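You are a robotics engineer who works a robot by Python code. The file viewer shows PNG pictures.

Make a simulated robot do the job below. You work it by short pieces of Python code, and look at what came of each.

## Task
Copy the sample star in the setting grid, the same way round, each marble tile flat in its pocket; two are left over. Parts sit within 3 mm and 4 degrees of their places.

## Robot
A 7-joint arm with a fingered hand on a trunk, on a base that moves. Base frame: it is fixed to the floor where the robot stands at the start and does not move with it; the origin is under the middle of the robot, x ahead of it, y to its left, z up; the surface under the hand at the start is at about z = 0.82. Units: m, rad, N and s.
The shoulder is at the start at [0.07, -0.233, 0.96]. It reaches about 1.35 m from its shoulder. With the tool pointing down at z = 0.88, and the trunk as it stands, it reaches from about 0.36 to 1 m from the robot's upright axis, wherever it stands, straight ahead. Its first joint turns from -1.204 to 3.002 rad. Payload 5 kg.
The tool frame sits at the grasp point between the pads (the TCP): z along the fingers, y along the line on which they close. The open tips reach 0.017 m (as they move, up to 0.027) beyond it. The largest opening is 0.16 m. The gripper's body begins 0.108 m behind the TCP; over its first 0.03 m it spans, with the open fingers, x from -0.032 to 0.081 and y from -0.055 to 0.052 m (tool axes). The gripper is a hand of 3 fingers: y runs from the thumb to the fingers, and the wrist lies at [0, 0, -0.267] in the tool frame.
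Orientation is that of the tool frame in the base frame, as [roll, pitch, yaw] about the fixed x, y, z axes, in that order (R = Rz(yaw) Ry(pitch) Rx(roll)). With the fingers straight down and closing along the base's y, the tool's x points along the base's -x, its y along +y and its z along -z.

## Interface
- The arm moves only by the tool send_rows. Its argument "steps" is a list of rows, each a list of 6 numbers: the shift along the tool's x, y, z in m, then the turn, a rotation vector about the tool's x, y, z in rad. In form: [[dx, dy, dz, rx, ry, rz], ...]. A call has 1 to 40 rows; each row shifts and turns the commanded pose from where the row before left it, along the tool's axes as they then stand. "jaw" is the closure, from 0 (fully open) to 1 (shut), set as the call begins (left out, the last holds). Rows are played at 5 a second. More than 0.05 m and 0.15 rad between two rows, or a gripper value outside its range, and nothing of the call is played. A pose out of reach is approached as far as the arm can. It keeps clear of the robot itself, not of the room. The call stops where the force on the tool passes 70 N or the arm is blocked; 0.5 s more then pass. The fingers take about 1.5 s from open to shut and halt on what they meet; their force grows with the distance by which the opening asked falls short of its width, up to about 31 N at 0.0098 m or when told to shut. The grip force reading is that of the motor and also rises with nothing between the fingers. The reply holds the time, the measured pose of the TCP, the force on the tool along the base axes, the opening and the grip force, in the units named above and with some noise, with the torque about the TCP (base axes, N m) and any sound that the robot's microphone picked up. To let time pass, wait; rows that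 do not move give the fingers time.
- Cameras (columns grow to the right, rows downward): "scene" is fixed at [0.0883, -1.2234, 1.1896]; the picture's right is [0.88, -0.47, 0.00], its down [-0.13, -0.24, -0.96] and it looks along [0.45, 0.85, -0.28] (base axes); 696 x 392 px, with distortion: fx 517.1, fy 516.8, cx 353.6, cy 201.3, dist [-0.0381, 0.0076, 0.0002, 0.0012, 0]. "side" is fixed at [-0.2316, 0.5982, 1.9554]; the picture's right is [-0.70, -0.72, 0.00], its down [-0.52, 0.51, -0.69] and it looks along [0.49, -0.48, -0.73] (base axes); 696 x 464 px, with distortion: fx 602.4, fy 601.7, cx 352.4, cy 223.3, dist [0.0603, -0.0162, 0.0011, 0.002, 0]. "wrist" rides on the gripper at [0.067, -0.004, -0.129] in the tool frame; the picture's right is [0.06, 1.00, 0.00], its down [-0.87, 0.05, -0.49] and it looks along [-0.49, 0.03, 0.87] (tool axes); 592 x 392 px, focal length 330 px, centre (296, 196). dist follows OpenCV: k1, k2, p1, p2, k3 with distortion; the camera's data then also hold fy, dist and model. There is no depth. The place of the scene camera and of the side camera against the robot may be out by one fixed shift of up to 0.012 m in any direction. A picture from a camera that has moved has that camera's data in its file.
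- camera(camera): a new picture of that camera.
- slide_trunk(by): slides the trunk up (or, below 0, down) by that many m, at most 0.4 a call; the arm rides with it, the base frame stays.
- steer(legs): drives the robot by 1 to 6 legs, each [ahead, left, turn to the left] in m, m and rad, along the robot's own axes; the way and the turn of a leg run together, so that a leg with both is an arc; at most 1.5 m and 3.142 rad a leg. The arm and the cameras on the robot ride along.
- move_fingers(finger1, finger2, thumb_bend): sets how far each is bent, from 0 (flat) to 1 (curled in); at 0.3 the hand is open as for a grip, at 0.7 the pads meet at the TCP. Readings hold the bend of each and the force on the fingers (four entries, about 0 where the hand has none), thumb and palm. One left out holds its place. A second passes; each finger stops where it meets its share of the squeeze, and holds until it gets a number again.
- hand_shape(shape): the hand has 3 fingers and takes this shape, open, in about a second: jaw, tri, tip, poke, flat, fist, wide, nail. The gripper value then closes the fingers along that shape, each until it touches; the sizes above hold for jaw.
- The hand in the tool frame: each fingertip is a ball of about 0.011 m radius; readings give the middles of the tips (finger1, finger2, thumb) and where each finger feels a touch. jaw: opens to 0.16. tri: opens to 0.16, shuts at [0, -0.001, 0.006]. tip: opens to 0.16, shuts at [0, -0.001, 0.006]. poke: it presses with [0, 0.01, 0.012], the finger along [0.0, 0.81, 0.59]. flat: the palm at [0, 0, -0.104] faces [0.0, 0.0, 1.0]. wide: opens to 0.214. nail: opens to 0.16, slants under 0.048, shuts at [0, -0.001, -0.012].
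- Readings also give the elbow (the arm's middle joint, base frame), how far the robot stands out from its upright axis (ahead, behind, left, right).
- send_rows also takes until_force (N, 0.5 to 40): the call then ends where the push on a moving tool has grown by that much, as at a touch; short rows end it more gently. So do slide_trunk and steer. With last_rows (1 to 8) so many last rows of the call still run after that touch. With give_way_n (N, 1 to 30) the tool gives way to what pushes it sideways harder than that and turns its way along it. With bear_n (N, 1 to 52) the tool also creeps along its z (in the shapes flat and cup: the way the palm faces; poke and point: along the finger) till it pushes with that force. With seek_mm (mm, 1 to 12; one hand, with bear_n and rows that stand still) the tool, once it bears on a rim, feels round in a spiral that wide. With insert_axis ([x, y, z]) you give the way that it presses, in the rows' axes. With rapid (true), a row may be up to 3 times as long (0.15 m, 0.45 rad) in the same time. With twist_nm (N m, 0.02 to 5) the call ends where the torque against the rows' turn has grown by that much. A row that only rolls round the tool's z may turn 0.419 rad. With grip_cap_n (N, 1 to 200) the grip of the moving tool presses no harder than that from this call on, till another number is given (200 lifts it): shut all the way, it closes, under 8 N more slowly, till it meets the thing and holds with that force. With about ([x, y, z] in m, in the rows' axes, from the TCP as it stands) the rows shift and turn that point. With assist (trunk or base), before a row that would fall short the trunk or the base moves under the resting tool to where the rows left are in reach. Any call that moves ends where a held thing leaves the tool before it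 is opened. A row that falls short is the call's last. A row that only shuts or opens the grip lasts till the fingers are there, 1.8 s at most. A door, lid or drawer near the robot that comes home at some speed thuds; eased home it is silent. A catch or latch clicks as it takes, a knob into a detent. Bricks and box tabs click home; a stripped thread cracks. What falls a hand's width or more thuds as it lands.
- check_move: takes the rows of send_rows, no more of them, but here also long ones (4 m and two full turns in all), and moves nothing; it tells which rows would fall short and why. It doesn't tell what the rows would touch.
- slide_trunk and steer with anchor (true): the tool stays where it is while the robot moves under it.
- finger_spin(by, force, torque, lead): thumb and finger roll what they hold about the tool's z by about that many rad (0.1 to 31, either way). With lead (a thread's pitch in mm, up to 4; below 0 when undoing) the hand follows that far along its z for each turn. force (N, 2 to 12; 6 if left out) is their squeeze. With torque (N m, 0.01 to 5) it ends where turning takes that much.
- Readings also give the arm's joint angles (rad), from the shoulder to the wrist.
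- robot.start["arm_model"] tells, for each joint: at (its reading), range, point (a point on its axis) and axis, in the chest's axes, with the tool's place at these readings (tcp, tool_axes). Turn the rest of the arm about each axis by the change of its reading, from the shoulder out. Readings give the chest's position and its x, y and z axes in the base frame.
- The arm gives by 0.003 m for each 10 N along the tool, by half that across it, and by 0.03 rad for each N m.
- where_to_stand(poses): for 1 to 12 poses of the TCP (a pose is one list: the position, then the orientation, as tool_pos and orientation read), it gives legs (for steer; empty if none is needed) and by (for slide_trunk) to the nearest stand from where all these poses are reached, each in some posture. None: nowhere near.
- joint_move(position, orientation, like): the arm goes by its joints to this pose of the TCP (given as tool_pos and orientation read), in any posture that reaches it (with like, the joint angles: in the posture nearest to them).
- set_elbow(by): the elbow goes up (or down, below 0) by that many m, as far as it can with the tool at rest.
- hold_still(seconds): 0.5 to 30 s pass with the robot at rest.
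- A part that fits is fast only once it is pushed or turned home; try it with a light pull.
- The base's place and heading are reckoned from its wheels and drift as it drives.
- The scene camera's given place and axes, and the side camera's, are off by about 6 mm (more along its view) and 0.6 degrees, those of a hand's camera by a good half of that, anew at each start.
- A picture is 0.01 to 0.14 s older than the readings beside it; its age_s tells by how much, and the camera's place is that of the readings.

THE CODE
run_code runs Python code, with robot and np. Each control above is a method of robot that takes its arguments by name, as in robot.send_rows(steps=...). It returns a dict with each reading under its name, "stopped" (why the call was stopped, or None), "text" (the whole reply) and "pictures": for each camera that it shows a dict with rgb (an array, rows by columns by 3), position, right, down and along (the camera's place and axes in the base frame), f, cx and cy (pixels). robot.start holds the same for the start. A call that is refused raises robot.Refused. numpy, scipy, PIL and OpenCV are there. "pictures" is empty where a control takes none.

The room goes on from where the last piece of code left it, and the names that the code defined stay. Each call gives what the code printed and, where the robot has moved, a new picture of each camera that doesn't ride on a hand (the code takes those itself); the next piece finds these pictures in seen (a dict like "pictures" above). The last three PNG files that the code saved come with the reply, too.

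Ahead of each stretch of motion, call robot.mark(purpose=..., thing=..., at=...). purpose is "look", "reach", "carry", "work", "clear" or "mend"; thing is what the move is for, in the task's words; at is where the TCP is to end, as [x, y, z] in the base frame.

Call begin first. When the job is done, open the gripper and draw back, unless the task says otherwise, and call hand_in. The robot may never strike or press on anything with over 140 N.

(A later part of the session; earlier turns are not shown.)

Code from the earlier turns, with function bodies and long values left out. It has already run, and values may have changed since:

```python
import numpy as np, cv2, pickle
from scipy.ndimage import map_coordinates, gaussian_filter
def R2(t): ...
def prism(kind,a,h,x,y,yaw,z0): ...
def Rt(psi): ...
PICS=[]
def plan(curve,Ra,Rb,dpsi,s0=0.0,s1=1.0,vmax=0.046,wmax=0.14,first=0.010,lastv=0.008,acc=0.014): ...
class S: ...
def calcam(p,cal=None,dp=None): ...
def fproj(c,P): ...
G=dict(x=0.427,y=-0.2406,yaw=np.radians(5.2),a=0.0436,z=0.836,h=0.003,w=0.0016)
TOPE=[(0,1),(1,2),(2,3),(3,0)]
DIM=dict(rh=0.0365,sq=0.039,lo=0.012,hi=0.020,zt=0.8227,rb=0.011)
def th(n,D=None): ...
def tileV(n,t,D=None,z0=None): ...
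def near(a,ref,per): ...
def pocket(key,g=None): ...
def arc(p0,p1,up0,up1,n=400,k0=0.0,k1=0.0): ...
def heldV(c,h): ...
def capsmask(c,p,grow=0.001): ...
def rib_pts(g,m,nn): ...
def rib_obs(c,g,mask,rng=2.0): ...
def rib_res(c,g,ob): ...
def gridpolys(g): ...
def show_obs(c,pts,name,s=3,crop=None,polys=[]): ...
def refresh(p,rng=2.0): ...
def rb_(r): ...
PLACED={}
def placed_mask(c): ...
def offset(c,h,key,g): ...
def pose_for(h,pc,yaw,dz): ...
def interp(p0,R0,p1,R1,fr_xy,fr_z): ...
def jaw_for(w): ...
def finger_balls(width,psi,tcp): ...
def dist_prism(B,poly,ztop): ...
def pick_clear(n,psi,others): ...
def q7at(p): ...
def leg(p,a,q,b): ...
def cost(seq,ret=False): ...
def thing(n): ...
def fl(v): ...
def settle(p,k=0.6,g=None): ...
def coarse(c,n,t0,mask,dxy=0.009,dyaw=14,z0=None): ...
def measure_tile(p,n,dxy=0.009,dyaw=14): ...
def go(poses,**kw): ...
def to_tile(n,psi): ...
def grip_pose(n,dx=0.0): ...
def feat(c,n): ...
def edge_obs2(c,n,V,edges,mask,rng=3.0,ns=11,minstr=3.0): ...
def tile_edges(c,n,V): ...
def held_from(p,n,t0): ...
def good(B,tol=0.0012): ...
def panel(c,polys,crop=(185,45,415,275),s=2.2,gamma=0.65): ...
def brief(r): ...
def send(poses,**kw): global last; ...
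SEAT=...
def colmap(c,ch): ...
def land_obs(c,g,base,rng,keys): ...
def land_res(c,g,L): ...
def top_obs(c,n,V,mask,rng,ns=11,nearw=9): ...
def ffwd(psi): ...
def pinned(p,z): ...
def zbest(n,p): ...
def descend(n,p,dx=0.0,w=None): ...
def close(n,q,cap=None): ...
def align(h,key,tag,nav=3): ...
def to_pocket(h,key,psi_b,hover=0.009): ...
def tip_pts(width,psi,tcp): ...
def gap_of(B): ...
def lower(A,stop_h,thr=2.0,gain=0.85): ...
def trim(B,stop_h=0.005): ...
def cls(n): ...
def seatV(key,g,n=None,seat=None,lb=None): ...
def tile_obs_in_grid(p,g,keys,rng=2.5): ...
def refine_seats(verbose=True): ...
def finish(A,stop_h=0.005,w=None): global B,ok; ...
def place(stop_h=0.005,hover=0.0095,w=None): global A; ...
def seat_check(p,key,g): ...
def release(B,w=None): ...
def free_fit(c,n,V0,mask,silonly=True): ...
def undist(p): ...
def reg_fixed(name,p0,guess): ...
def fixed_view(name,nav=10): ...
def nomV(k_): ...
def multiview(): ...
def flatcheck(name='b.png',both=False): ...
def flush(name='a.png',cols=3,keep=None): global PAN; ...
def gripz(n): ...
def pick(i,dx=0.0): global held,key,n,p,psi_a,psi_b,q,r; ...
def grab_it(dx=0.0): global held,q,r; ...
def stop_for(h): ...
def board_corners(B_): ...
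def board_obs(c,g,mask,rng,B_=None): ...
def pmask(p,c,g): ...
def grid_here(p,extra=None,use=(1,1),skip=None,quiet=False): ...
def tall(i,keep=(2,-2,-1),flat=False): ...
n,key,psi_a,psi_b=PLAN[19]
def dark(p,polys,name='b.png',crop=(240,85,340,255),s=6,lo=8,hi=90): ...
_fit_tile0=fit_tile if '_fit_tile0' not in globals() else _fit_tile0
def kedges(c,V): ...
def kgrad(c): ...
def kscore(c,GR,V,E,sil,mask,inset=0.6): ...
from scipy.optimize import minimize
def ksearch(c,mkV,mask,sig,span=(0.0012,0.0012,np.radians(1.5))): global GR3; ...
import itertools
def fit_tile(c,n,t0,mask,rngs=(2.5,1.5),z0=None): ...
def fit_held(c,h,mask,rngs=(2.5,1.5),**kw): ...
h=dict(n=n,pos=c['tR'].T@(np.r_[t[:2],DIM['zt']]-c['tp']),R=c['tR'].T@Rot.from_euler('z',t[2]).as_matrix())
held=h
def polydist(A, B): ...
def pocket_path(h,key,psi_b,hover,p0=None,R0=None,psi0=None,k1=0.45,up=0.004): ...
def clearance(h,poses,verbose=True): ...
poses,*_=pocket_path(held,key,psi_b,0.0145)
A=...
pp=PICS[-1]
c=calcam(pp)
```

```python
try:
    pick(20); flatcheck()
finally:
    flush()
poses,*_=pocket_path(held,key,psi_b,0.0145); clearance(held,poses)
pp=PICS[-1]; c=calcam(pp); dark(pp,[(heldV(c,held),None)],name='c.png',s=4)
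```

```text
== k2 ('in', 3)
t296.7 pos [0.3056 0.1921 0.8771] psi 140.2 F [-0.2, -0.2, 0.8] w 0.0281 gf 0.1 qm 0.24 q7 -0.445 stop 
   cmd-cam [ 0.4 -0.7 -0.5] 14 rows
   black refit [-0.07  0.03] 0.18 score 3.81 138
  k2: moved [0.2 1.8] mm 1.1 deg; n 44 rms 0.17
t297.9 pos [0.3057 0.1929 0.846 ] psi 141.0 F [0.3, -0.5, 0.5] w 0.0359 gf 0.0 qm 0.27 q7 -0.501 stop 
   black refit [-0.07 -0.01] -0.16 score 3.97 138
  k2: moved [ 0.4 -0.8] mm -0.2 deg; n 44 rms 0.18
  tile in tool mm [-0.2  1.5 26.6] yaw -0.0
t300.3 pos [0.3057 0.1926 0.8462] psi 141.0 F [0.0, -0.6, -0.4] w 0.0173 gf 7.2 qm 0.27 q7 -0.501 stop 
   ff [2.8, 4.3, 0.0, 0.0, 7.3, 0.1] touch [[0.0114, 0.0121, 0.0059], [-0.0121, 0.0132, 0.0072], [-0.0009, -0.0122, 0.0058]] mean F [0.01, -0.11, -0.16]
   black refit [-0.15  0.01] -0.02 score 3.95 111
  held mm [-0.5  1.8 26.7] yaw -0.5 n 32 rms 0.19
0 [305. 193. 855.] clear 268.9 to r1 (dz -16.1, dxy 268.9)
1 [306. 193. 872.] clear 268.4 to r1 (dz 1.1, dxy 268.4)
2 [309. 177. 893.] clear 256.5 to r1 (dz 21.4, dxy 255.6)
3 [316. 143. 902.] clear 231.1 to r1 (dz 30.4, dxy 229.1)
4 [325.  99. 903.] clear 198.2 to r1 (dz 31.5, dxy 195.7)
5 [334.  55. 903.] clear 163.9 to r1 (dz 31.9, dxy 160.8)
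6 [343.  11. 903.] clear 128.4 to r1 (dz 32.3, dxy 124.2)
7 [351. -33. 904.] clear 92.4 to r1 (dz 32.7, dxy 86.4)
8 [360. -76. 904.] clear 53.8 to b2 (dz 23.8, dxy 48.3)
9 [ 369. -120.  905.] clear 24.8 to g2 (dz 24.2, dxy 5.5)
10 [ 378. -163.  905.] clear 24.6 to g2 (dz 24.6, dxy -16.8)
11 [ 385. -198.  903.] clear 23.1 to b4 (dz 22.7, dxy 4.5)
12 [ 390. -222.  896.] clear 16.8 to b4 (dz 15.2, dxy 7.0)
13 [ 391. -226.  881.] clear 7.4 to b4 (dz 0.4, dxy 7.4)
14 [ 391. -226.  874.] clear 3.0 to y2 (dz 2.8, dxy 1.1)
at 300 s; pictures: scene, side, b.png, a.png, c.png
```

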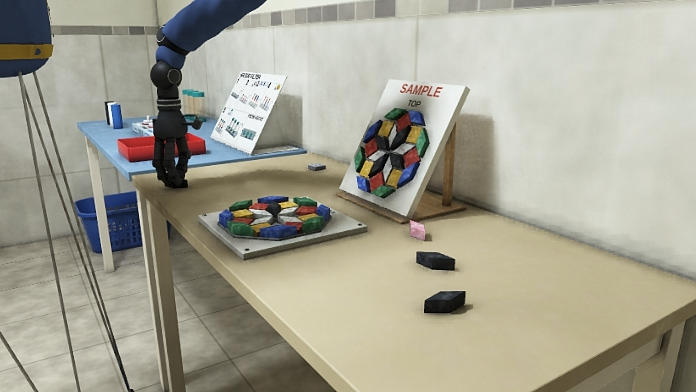

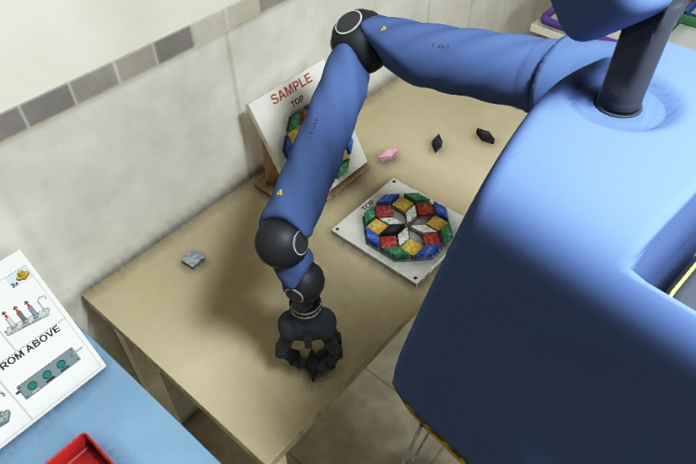

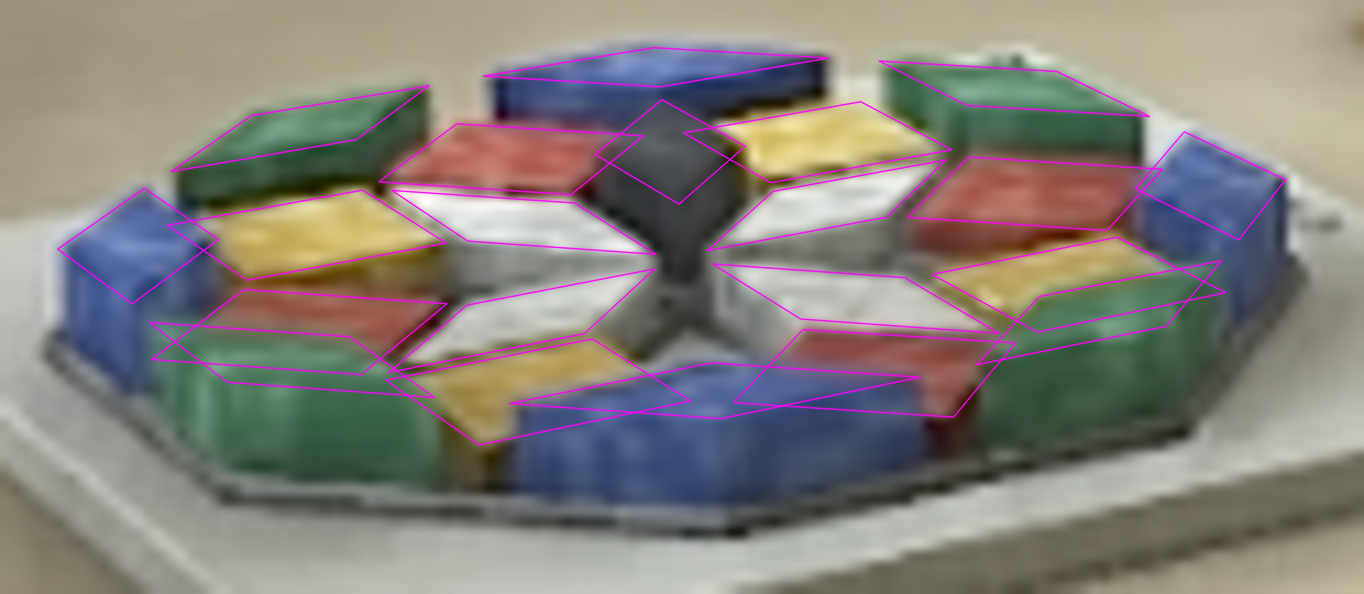

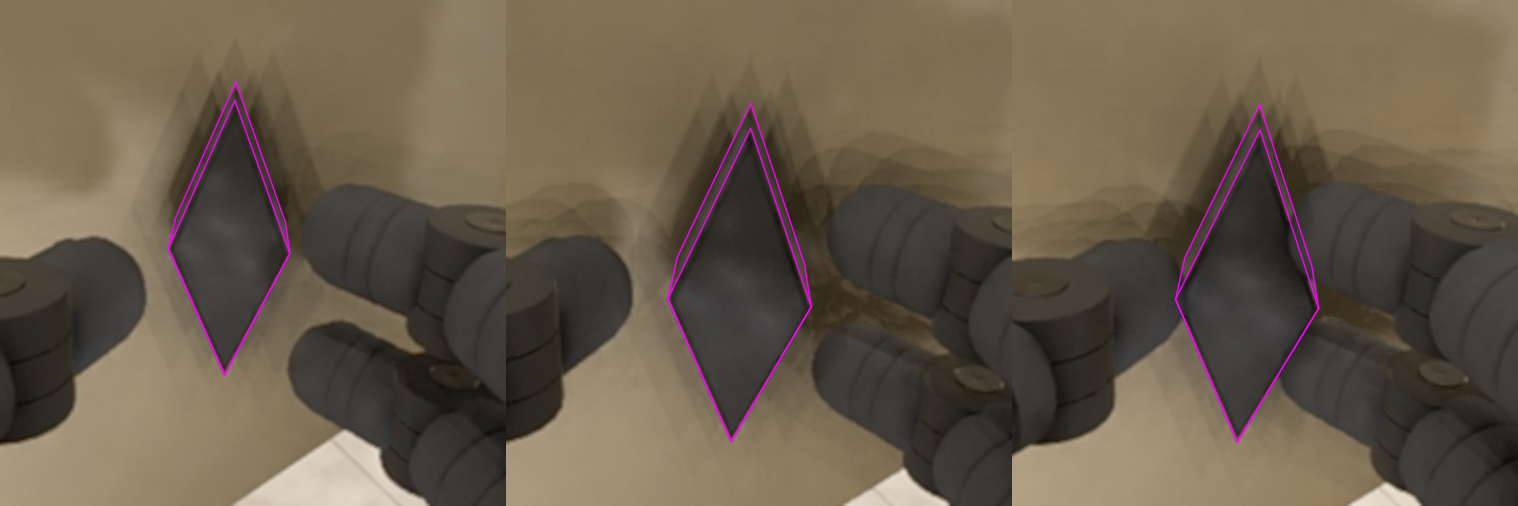

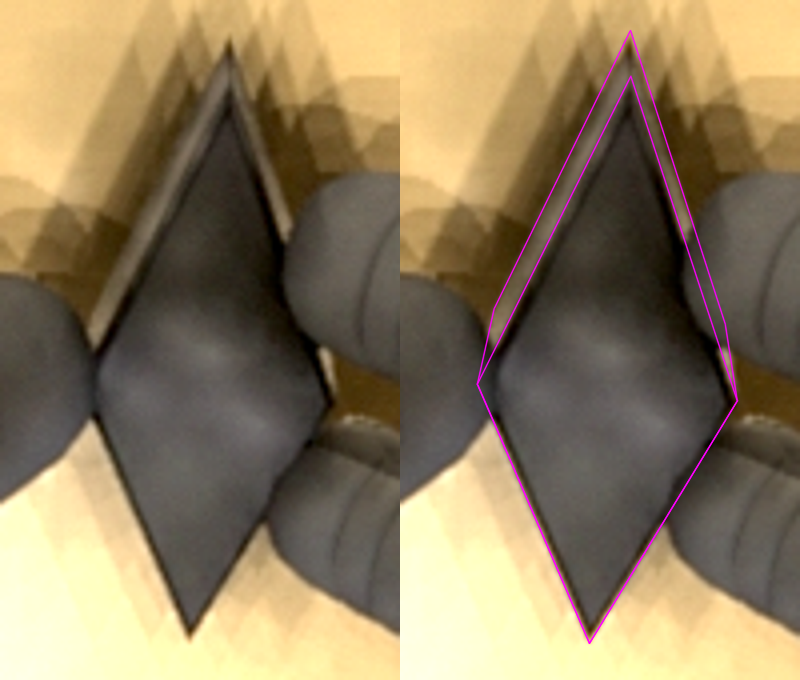

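```python
try:
    place(stop_h=stop_for(held)+0.0001,hover=0.0145)
finally:
    flush()
pp=PICS[-1]; c=calcam(pp); dark(pp,[(seatV(key,pp['g']),None)],hi=130,s=4) if key in PLACED else None
```

```text
t303.8 pos [ 0.3895 -0.2261  0.873 ] psi 163.4 F [-1.1, 0.4, -0.4] w 0.0172 gf 7.4 qm 0.33 q7 -1.691 stop 
   ff [3.0, 3.9, 0.0, 0.0, 7.0, 0.1] 15 rows; fed [-1.2  2.8  0. ]
   black score 3.26 110
  in hand shift [ 0.58 -0.08] turn 0.12 n 31 med 0.17
  grid d [-3.1   2.68 -1.19  0.06] ribs 5 0.08 tiles 51 0.34 board 13 0.15
  to go: xy [-1.13 -0.81] (pocket axes [0.84 1.11]) height 13.2 turn -0.25 tilt [ 0.35 -0.19]
t305.1 pos [ 0.3905 -0.2256  0.8659] psi 162.9 F [0.0, -0.4, -1.3] w 0.0172 gf 6.9 qm 0.33 q7 -1.689 stop 
   ff [3.1, 4.1, 0.1, 0.0, 6.9, 0.0]
   black score 2.97 111
  in hand shift [ 0.39 -0.09] turn -0.1 n 32 med 0.14
  grid d [-1.65  3.09 -0.58 -0.96] ribs 5 0.04 tiles 47 0.26 board 9 0.69
  to go: xy [-0.19 -0.96] (pocket axes [-0.1   0.97]) height 6.3 turn 0.48 tilt [ 0.29 -0.17]
  worst side 1.19
t306.3 pos [ 0.3902 -0.2279  0.8655] psi 162.9 F [0.4, -0.4, 0.6] w 0.0308 gf 0.1 qm 0.34 q7 -1.693 stop 
   ff [0.1, 0.0, 0.1, 0.1, 0.1, 0.0]
  grid d [-2.05  2.85 -0.71 -0.01] ribs 6 0.06 tiles 48 0.27 board 10 0.05
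   black refit [-0.62 -0.36] 1.12 score 3.03 138
  SEATED? k2 in ('in', 3): off [ 1.89 -1.8 ] mm, -0.65 deg, n 40 rms 0.68
Traceback (most recent call last):
  File "code82", line 2, in <module>
    place(stop_h=stop_for(held)+0.0001,hover=0.0145)
    ~~~~~^^^^^^^^^^^^^^^^^^^^^^^^^^^^^^^^^^^^^^^^^^^
  File "code53", line 16, in place
    A=to_pocket(held,key,psi_b,hover); finish(A,stop_h,w)
                                       ~~~~~~^^^^^^^^^^^^
  File "code53", line 13, in finish
    ok=release(B,w); assert ok,'seat'
                            ^^
AssertionError: seat
at 306 s; pictures: scene, side, a.png
```

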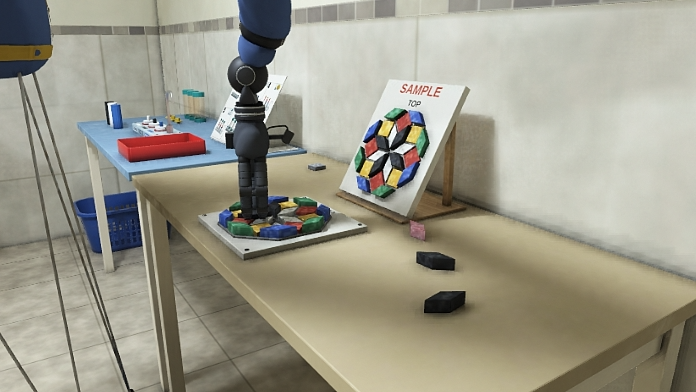

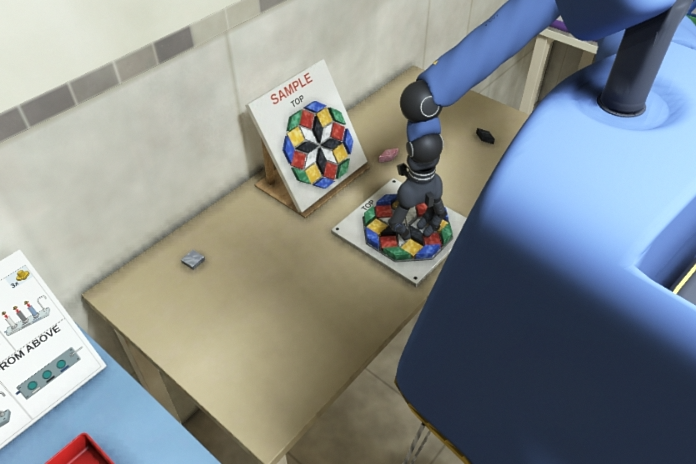

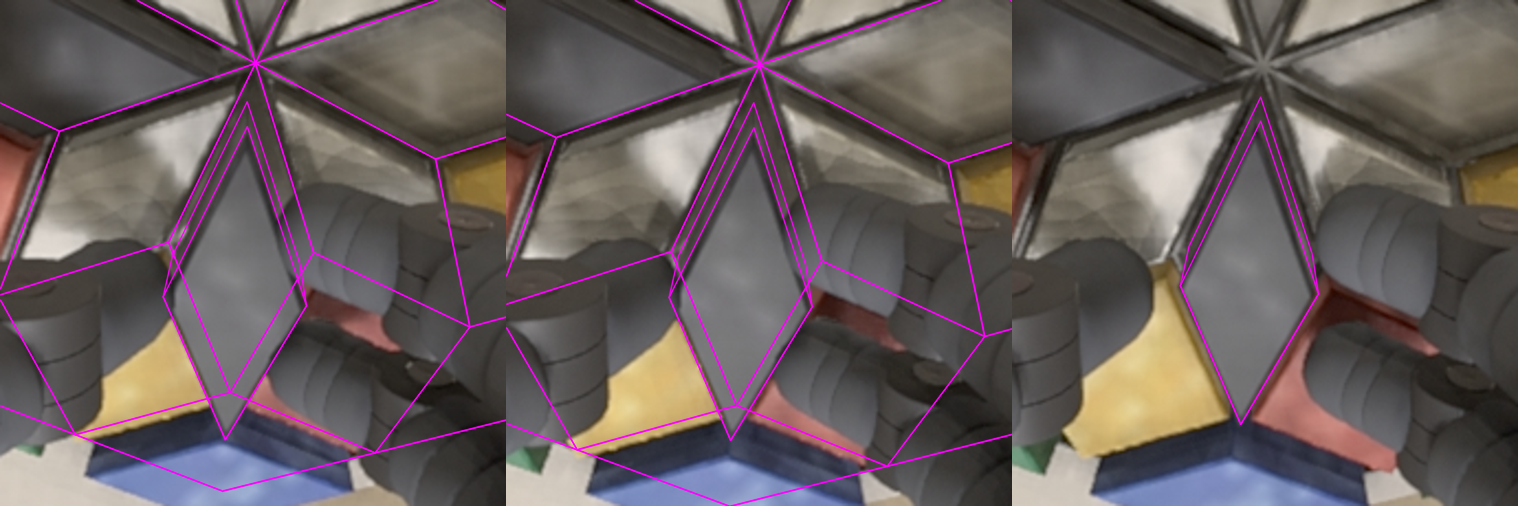

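```python
pp=PICS[-1]; print(pp['tag']); c=calcam(pp)
dark(pp,[(seatV(key,pp['g'],seat=np.zeros(3)),None)],hi=130,s=6)
dark(pp,[(seatV(key,pp['g'],seat=SEAT[key]/0.8),None)],hi=130,s=6,name='c.png')
```

```text
k2 released
at 306 s; pictures: b.png, c.png
```

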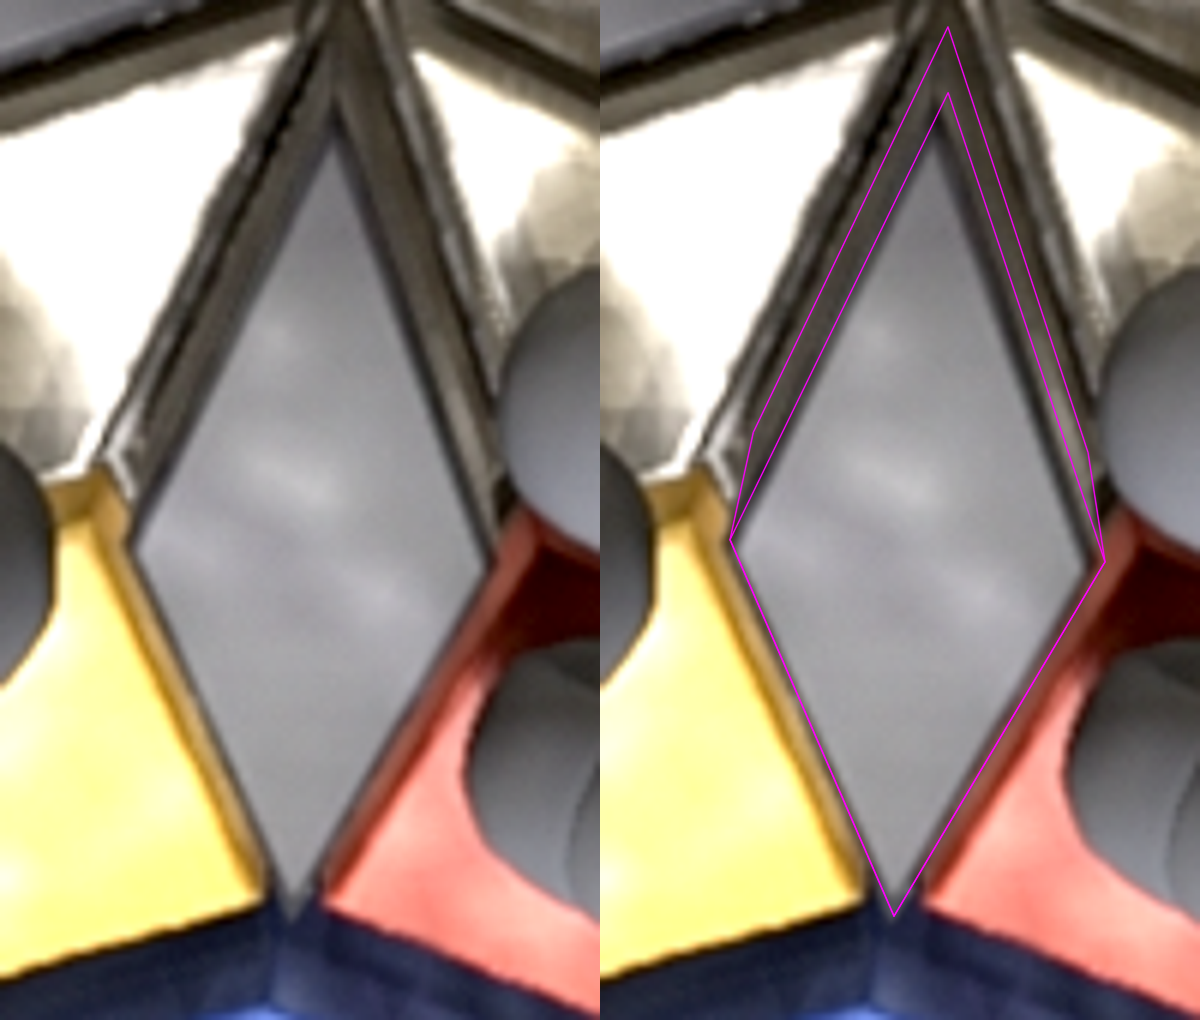

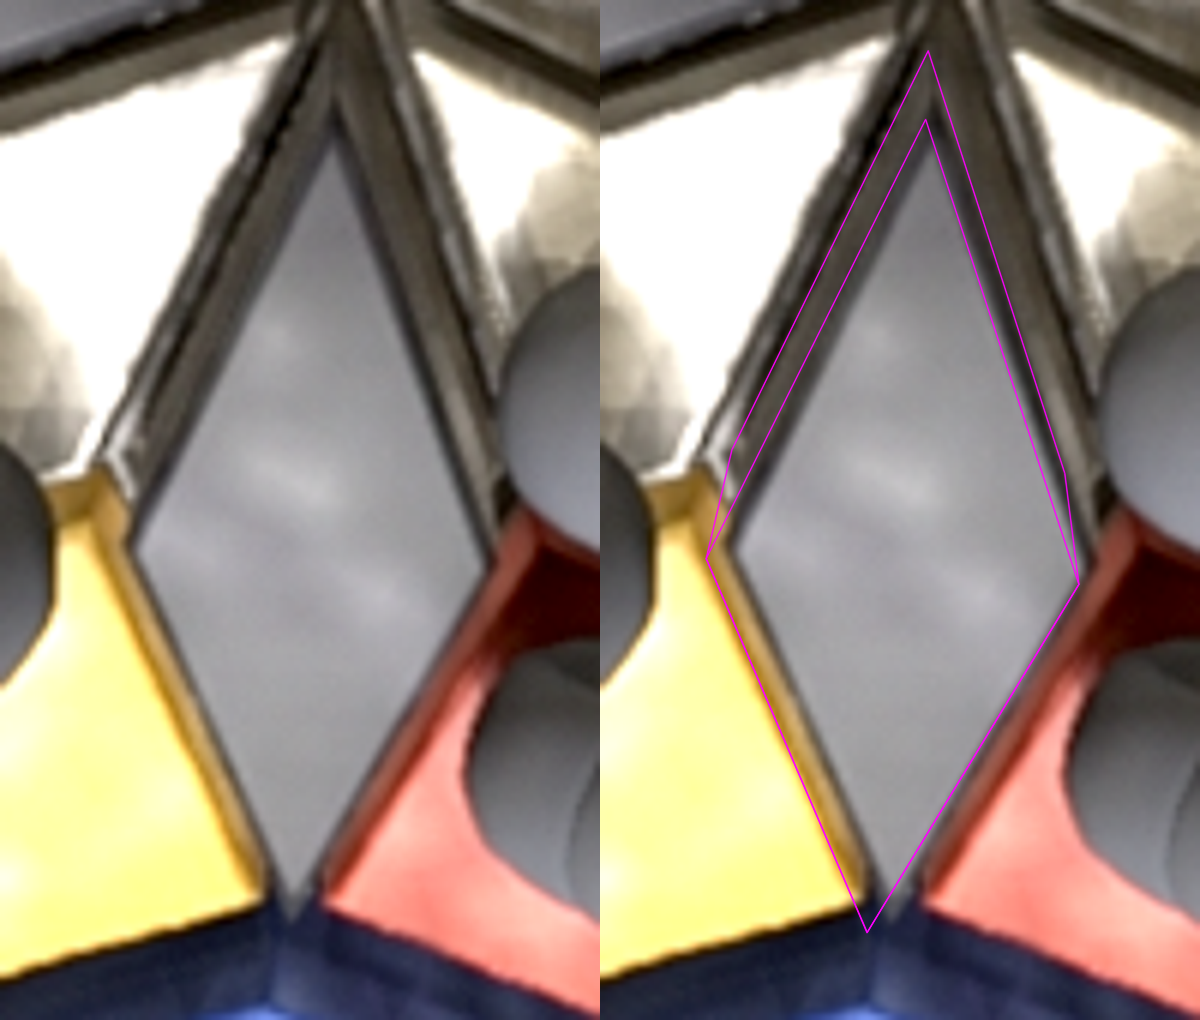

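```python
def kscore(c,GR,V,E,sil,mask,inset=0.7):
    qv=fproj(c,V); ctr=qv[:4].mean(0); ts=np.linspace(0.06,0.94,23)[:,None]; tot=0; cnt=0
    for i,j in E:
        d=qv[j]-qv[i]; L=np.linalg.norm(d); nn=np.array([-d[1],d[0]])/L; nn*=np.sign(((qv[i]+qv[j])/2-ctr)@nn)
        P=qv[i]+ts*d-(inset*nn if frozenset((i,j)) not in sil else (0.3*nn if i>=4 else 0))
        ok=~mask[np.clip(P[:,1].round().astype(int),0,391),np.clip(P[:,0].round().astype(int),0,591)]
        X=P[None,:,0].astype(np.float32);Y=P[None,:,1].astype(np.float32)
        g=cv2.remap(GR3[0],X,Y,cv2.INTER_LINEAR)[0]*nn[0]+cv2.remap(GR3[1],X,Y,cv2.INTER_LINEAR)[0]*nn[1]
        w=0.5 if i>=4 else 1.0
        tot+=w*(np.sqrt(np.linalg.norm(g,axis=1))*ok).sum(); cnt+=w*ok.sum()
    return tot/(cnt+0.15*23*len(E)),cnt
def kseat(p,key,g):
    n=PLACED[key]; c=calcam(p); pc,pa=pocket(key,g); t0=np.r_[pc[:2],pa]; mk=capsmask(c,p,0.0007)
    t,ob,e=_fit_tile0(c,n,t0,mk,(2.0,1.5),g['z']); d=R2(-pa)@(t[:2]-pc[:2]); print('  edge fit',(d*1000).round(2),round(np.degrees(t[2]-pa),2),len(ob),round(e,2))
    mv=lambda x:t0+np.r_[R2(t0[2])@x[:2],x[2]]
    x,s,cnt=ksearch(c,lambda x:tileV(n,mv(x),z0=g['z']),mk,np.array([0.002,0.001,0.04]),span=(0.0015,0.0012,np.radians(1.5))); print('  score fit',(x[:2]*1000).round(2),round(np.degrees(x[2]),2),round(s,2))
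    return x[:2],mv(x),t0,pa
for tag,k_ in(('k1 released',('in',1)),('k2 released',('in',3))):
    p_=[x for x in PICS if x['tag']==tag][-1]; d,t,t0,pa=kseat(p_,k_,p_['g'])
SEAT[key]=np.r_[d,t[2]-pa]*0.8
dark(pp,[(seatV(key,pp['g'],seat=SEAT[key]/0.8),None)],hi=130,s=6)
for tag in('k1 grip','k1 over','k1 down','k2 grip','k2 over','k2 down'):
    p_=[x for x in PICS if x['tag']==tag][-1]; c_=calcam(p_); h_=held if tag[1]=='2' else h
    print(tag,(fit_held(c_,h_,capsmask(c_,p_,0.0007))[1]*1000).round(2))
```

```text
edge fit [0.62 0.24] -0.08 44 0.22
  score fit [0.37 0.24] -0.17 3.69
  edge fit [-1.8  -0.38] 0.25 27 0.21
  score fit [ 2.34 -1.3 ] -1.66 3.46
   black score 3.41 89.0
k1 grip [-0.   -0.    0.    0.    0.   -0.99]
   black score 3.92 91.5
k1 over [ 0.16 -0.14 -0.    0.    0.   -1.68]
   black score 3.55 91.5
k1 down [ 0.04 -0.18 -0.    0.    0.   -1.93]
   black score 4.05 90.5
k2 grip [ 0.06 -0.    0.    0.    0.   -0.06]
   black score 3.57 90.5
k2 over [ 0.65 -0.09  0.    0.    0.    1.68]
   black score 3.68 89.0
k2 down [-1.05  0.54 -0.01  0.    0.   -4.64]
at 306 s; pictures: b.png
```

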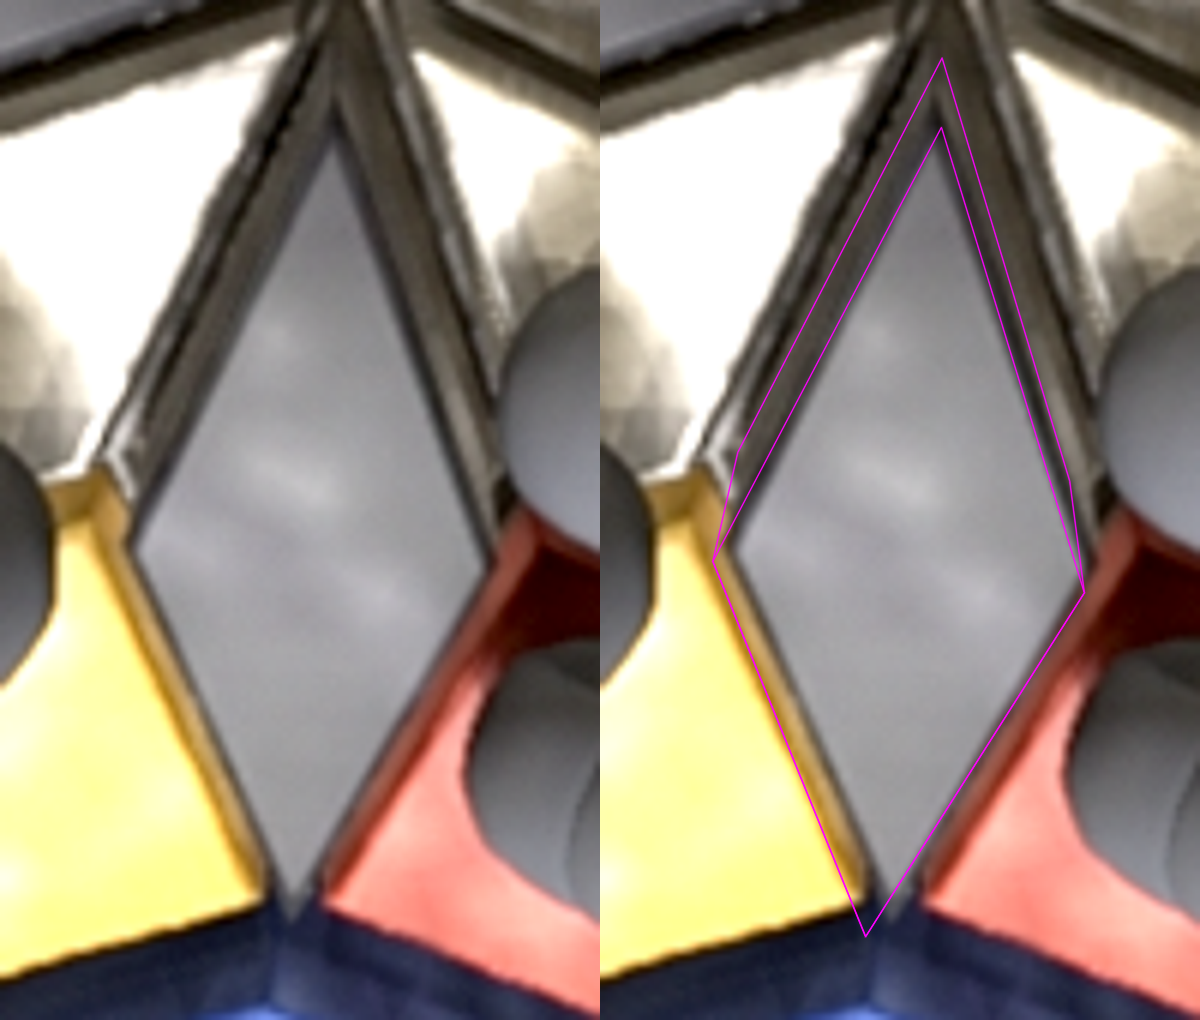

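```python
def kgrad(c):
    return gaussian_filter(np.sqrt(c['rgb']*255.0).mean(2),0.4).astype(np.float32)
def kscore(c,GR,V,E,sil,mask):
    qv=fproj(c,V); ctr=qv[:4].mean(0); ts=np.linspace(0.08,0.92,23)[:,None]; tot=0; cnt=0
    for i,j in TOPE:
        d=qv[j]-qv[i]; L=np.linalg.norm(d); nn=np.array([-d[1],d[0]])/L; nn*=np.sign(((qv[i]+qv[j])/2-ctr)@nn)
        s0=-1.5 if frozenset((i,j)) not in sil else -0.8
        P0=qv[i]+ts*d; ok=~mask[np.clip(P0[:,1].round().astype(int),0,391),np.clip(P0[:,0].round().astype(int),0,591)]
        P=P0[None]+np.array([s0-1.8,s0,s0+1.6])[:,None,None]*nn
        I=cv2.remap(GR,P[...,0].astype(np.float32),P[...,1].astype(np.float32),cv2.INTER_CUBIC)
        sq=lambda v:np.sign(v)*(np.sqrt(np.abs(v)+1)-1)
        tot+=((sq(I[2]-I[1])+sq(I[0]-I[1]))*ok).sum(); cnt+=ok.sum()
    return tot/(cnt+0.15*92),cnt
def ksearch(c,mkV,mask,sig,span=(0.0012,0.0012,np.radians(1.5))):
    GR=kgrad(c); E,sil=kedges(c,mkV(np.zeros(3)))
    f=lambda x:-kscore(c,GR,mkV(x),E,sil,mask)[0]+0.02*((x/sig)**2).sum()
    cand=sorted([(f(np.array(x)),x) for x in itertools.product(np.linspace(-span[0],span[0],3),np.linspace(-span[1],span[1],7),np.linspace(-span[2],span[2],7))])[:3]
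    sc=np.array([0.001,0.001,0.02]); res=[]
    for _,x in cand:
        x=np.array(x)/sc; s=minimize(lambda u:f(u*sc),x,method='Nelder-Mead',options=dict(initial_simplex=np.vstack([x,x+np.diag([0.5,0.25,0.3])]),xatol=0.02,fatol=1e-4)); res.append((s.fun,tuple(s.x*sc)))
    fun,x=min(res); x=np.array(x); return x,-fun,kscore(c,GR,mkV(x),E,sil,mask)[1]
for tag,k_ in(('k1 released',('in',1)),('k2 released',('in',3))):
    p_=[x for x in PICS if x['tag']==tag][-1]; d,t,t0,pa=kseat(p_,k_,p_['g'])
SEAT[key]=np.r_[d,t[2]-pa]*0.8
dark(pp,[(seatV(key,pp['g'],seat=SEAT[key]/0.8),None)],hi=130,s=6)
for tag in('k1 grip','k1 over','k1 down','k2 grip','k2 over','k2 down'):
    p_=[x for x in PICS if x['tag']==tag][-1]; c_=calcam(p_); h_=held if tag[1]=='2' else h
    print(tag,(fit_held(c_,h_,capsmask(c_,p_,0.0007))[1]*1000).round(2))
```

```text
edge fit [0.62 0.24] -0.08 44 0.22
  score fit [0.56 0.34] -0.31 4.57
  edge fit [-1.8  -0.38] 0.25 27 0.21
  score fit [ 0.29 -0.43] 0.42 5.4
   black score 4.43 68
k1 grip [ 0.21  0.11 -0.    0.    0.   -3.96]
   black score 4.15 72
k1 over [ 0.13 -0.   -0.    0.    0.   -3.31]
   black score 3.94 69
k1 down [ 0.22  0.05 -0.    0.    0.   -6.27]
   black score 4.53 70
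k2 grip [ 0.21 -0.03  0.    0.    0.    3.67]
   black score 6.05 69
k2 over [0.38 0.03 0.   0.   0.   4.18]
   black score 6.05 70
k2 down [0.15 0.09 0.   0.   0.   5.73]
at 306 s; pictures: b.png
```

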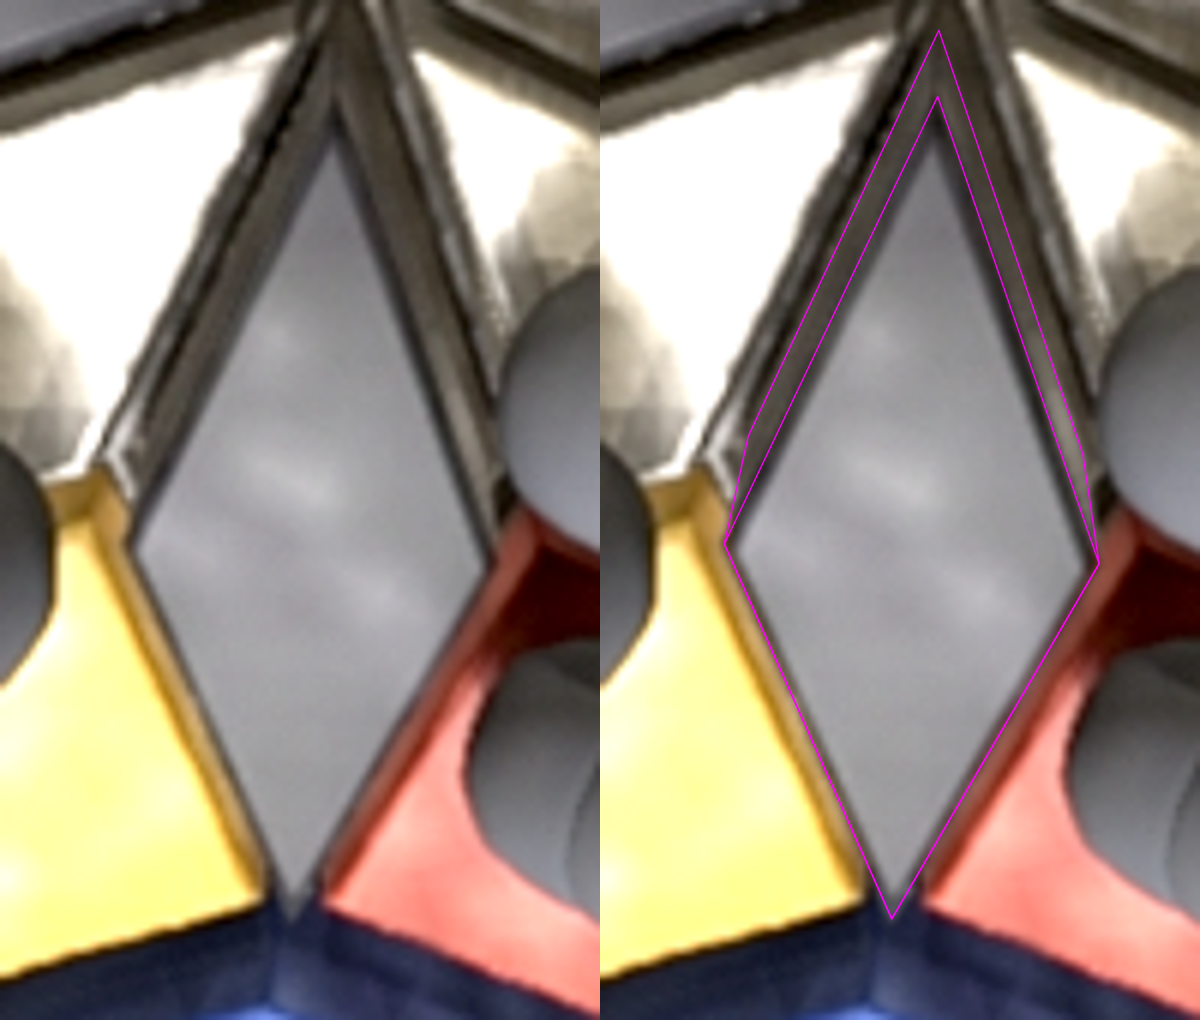

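```python
_seat0=seat_check if '_seat0' not in globals() else _seat0
def seat_check(p,key,g):
    if PLACED[key][0]!='k': return _seat0(p,key,g)
    return kseat(p,key,g)
try:
    pick(21); flatcheck()
finally:
    flush()
poses,*_=pocket_path(held,key,psi_b,0.0145); clearance(held,poses)
pp=PICS[-1]; c=calcam(pp); dark(pp,[(heldV(c,held),None)],name='c.png',s=4)
```

```text
== k3 ('in', 5)
t309.3 pos [ 0.6045 -0.5616  0.8755] psi 123.1 F [0.3, 0.3, 0.2] w 0.0311 gf 0.1 qm 0.44 q7 -1.772 stop 
   cmd-cam [-2.4 -0.2  1.2] 13 rows
   black refit [0.54 0.65] 1.8 score 6.75 92
  k3: moved [ 1.5 -0.9] mm 0.4 deg; n 44 rms 0.50
t310.8 pos [ 0.6043 -0.5637  0.8472] psi 123.1 F [0.7, 0.3, -0.6] w 0.0375 gf 0.1 qm 0.43 q7 -1.775 stop 
   black refit [0.24 0.59] 1.67 score 6.83 92
  k3: moved [-0.9  1.7] mm -0.4 deg; n 41 rms 0.58
  tile in tool mm [-1.2  0.9 27.2] yaw -0.2
t312.1 pos [ 0.6037 -0.5635  0.8467] psi 123.1 F [-0.4, 0.1, 1.5] w 0.0202 gf 5.1 qm 0.43 q7 -1.773 stop 
   ff [2.1, 1.8, 0.0, 0.0, 3.8, 0.0] touch [[0.0126, 0.0114, 0.0063], [-0.0118, 0.0131, 0.0063], [-0.0021, -0.0124, 0.0061]] mean F [0.08, 0.0, 0.31]
   black refit [0.62 0.61] 1.63 score 6.19 72
  held mm [-1.   1.1 26.8] yaw 1.0 n 33 rms 0.53
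0 [ 605. -563.  854.] clear 122.5 to w4 (dz -17.4, dxy 122.5)
1 [ 605. -563.  870.] clear 122.4 to w4 (dz -1.5, dxy 122.4)
2 [ 598. -553.  890.] clear 112.6 to w4 (dz 18.6, dxy 111.0)
3 [ 580. -527.  901.] clear 88.2 to w4 (dz 29.2, dxy 83.3)
4 [ 558. -493.  903.] clear 85.3 to w4 (dz 31.2, dxy 79.4)
5 [ 536. -460.  903.] clear 82.5 to w4 (dz 31.6, dxy 76.2)
6 [ 516. -430.  904.] clear 56.5 to b1 (dz 23.1, dxy 51.5)
7 [ 495. -399.  904.] clear 31.2 to g3 (dz 23.6, dxy 20.4)
8 [ 473. -365.  905.] clear 24.1 to g3 (dz 24.1, dxy -15.2)
9 [ 450. -331.  905.] clear 24.4 to g3 (dz 24.4, dxy -5.0)
10 [ 432. -304.  903.] clear 22.1 to b3 (dz 22.0, dxy 1.8)
11 [ 420. -286.  895.] clear 16.1 to k1 (dz 14.0, dxy 8.0)
12 [ 419. -283.  880.] clear 5.4 to k1 (dz -0.1, dxy 5.4)
13 [ 419. -283.  874.] clear 4.6 to y4 (dz 2.9, dxy 3.6)
at 312 s; pictures: scene, side, b.png, a.png, c.png
```

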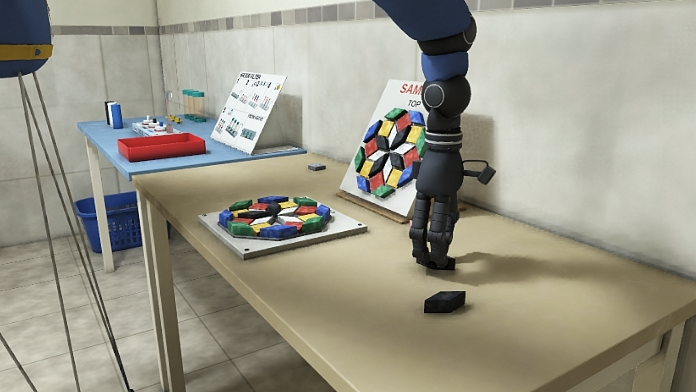

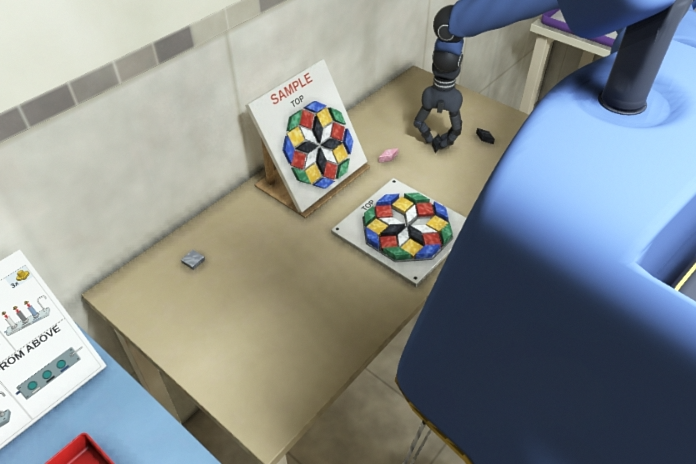

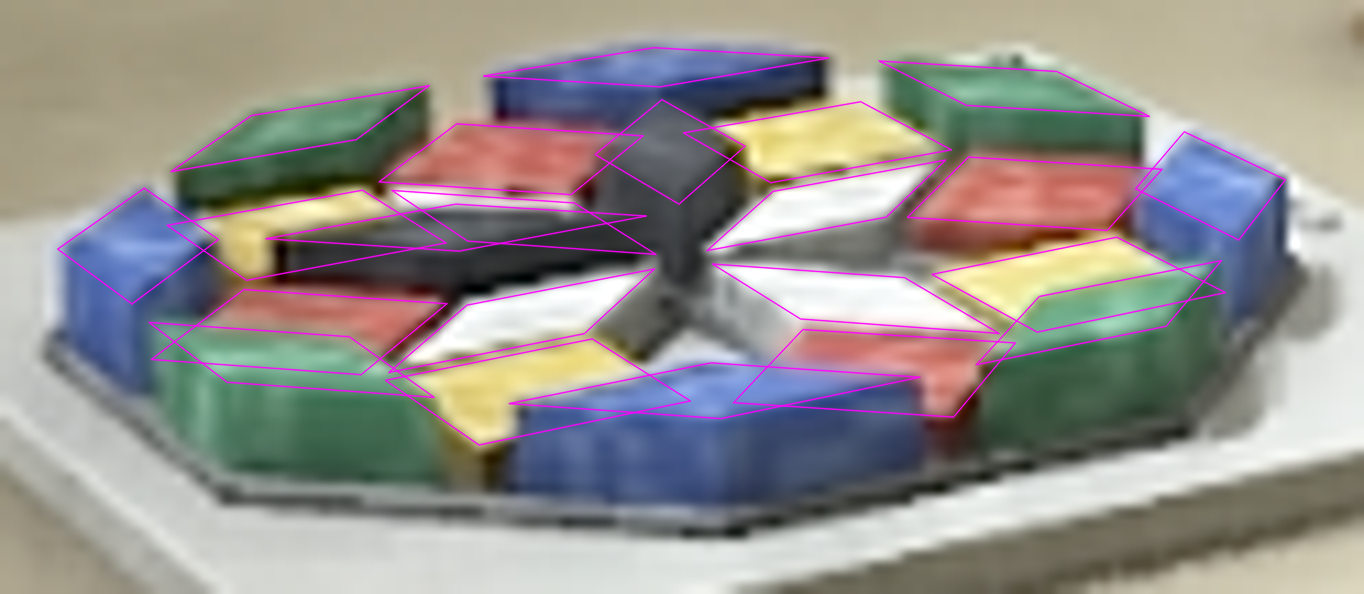

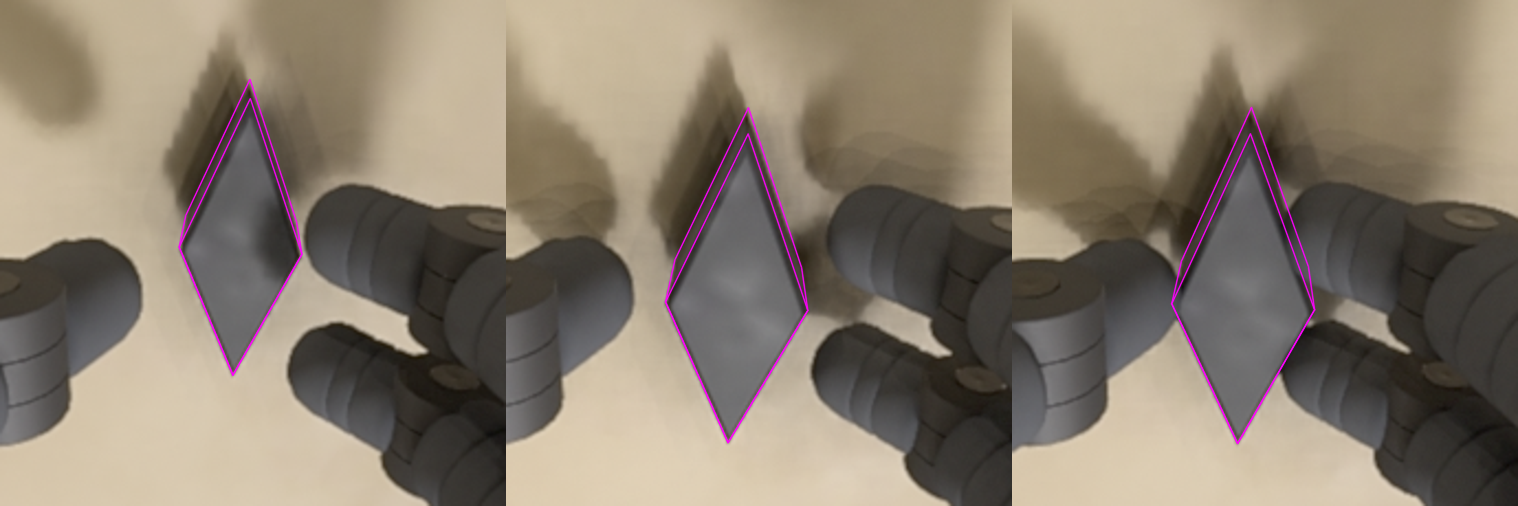

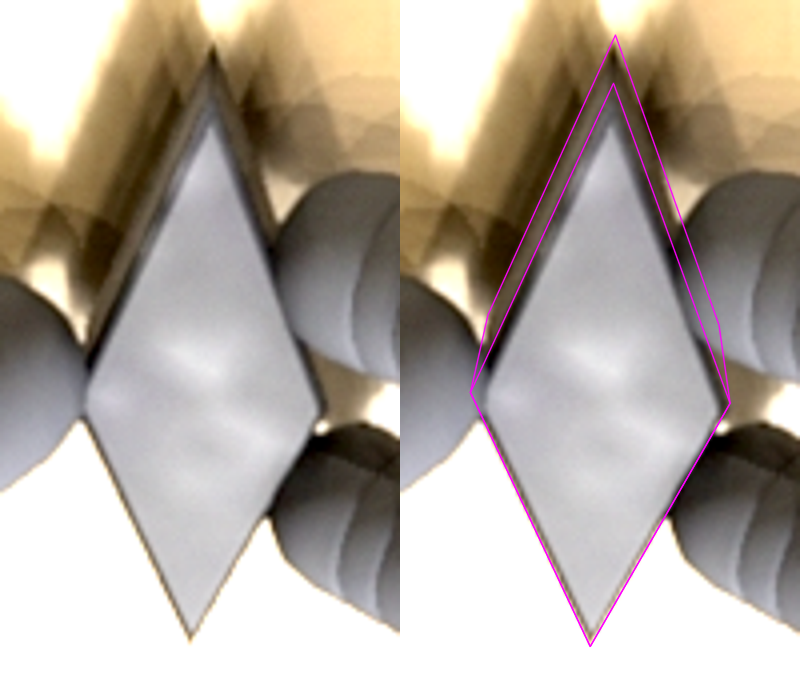

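```python
try:
    A=to_pocket(held,key,psi_b,0.0145)
finally:
    flush()
c=calcam(A['p']); dark(A['p'],[(heldV(c,A['h']),None)],hi=130,s=4)
```

```text
t315.4 pos [ 0.4176 -0.2829  0.8732] psi 71.9 F [0.0, 0.0, -0.2] w 0.0202 gf 7.6 qm 0.37 q7 -0.26 stop 
   ff [3.2, 3.0, 0.1, 0.0, 5.8, 0.0] 14 rows; fed [-0.4  0.3  0. ]
   black score 4.61 69
  in hand shift [-0.16 -0.05] turn 1.3 n 31 med 0.12
  grid d [-0.24  0.57  0.1  -0.24] ribs 8 0.23 tiles 100 0.37 board 12 1.09
  to go: xy [ 0.24 -0.11] (pocket axes [0.04 0.26]) height 12.6 turn -1.30 tilt [0.19 0.03]
at 315 s; pictures: scene, side, a.png, b.png
```

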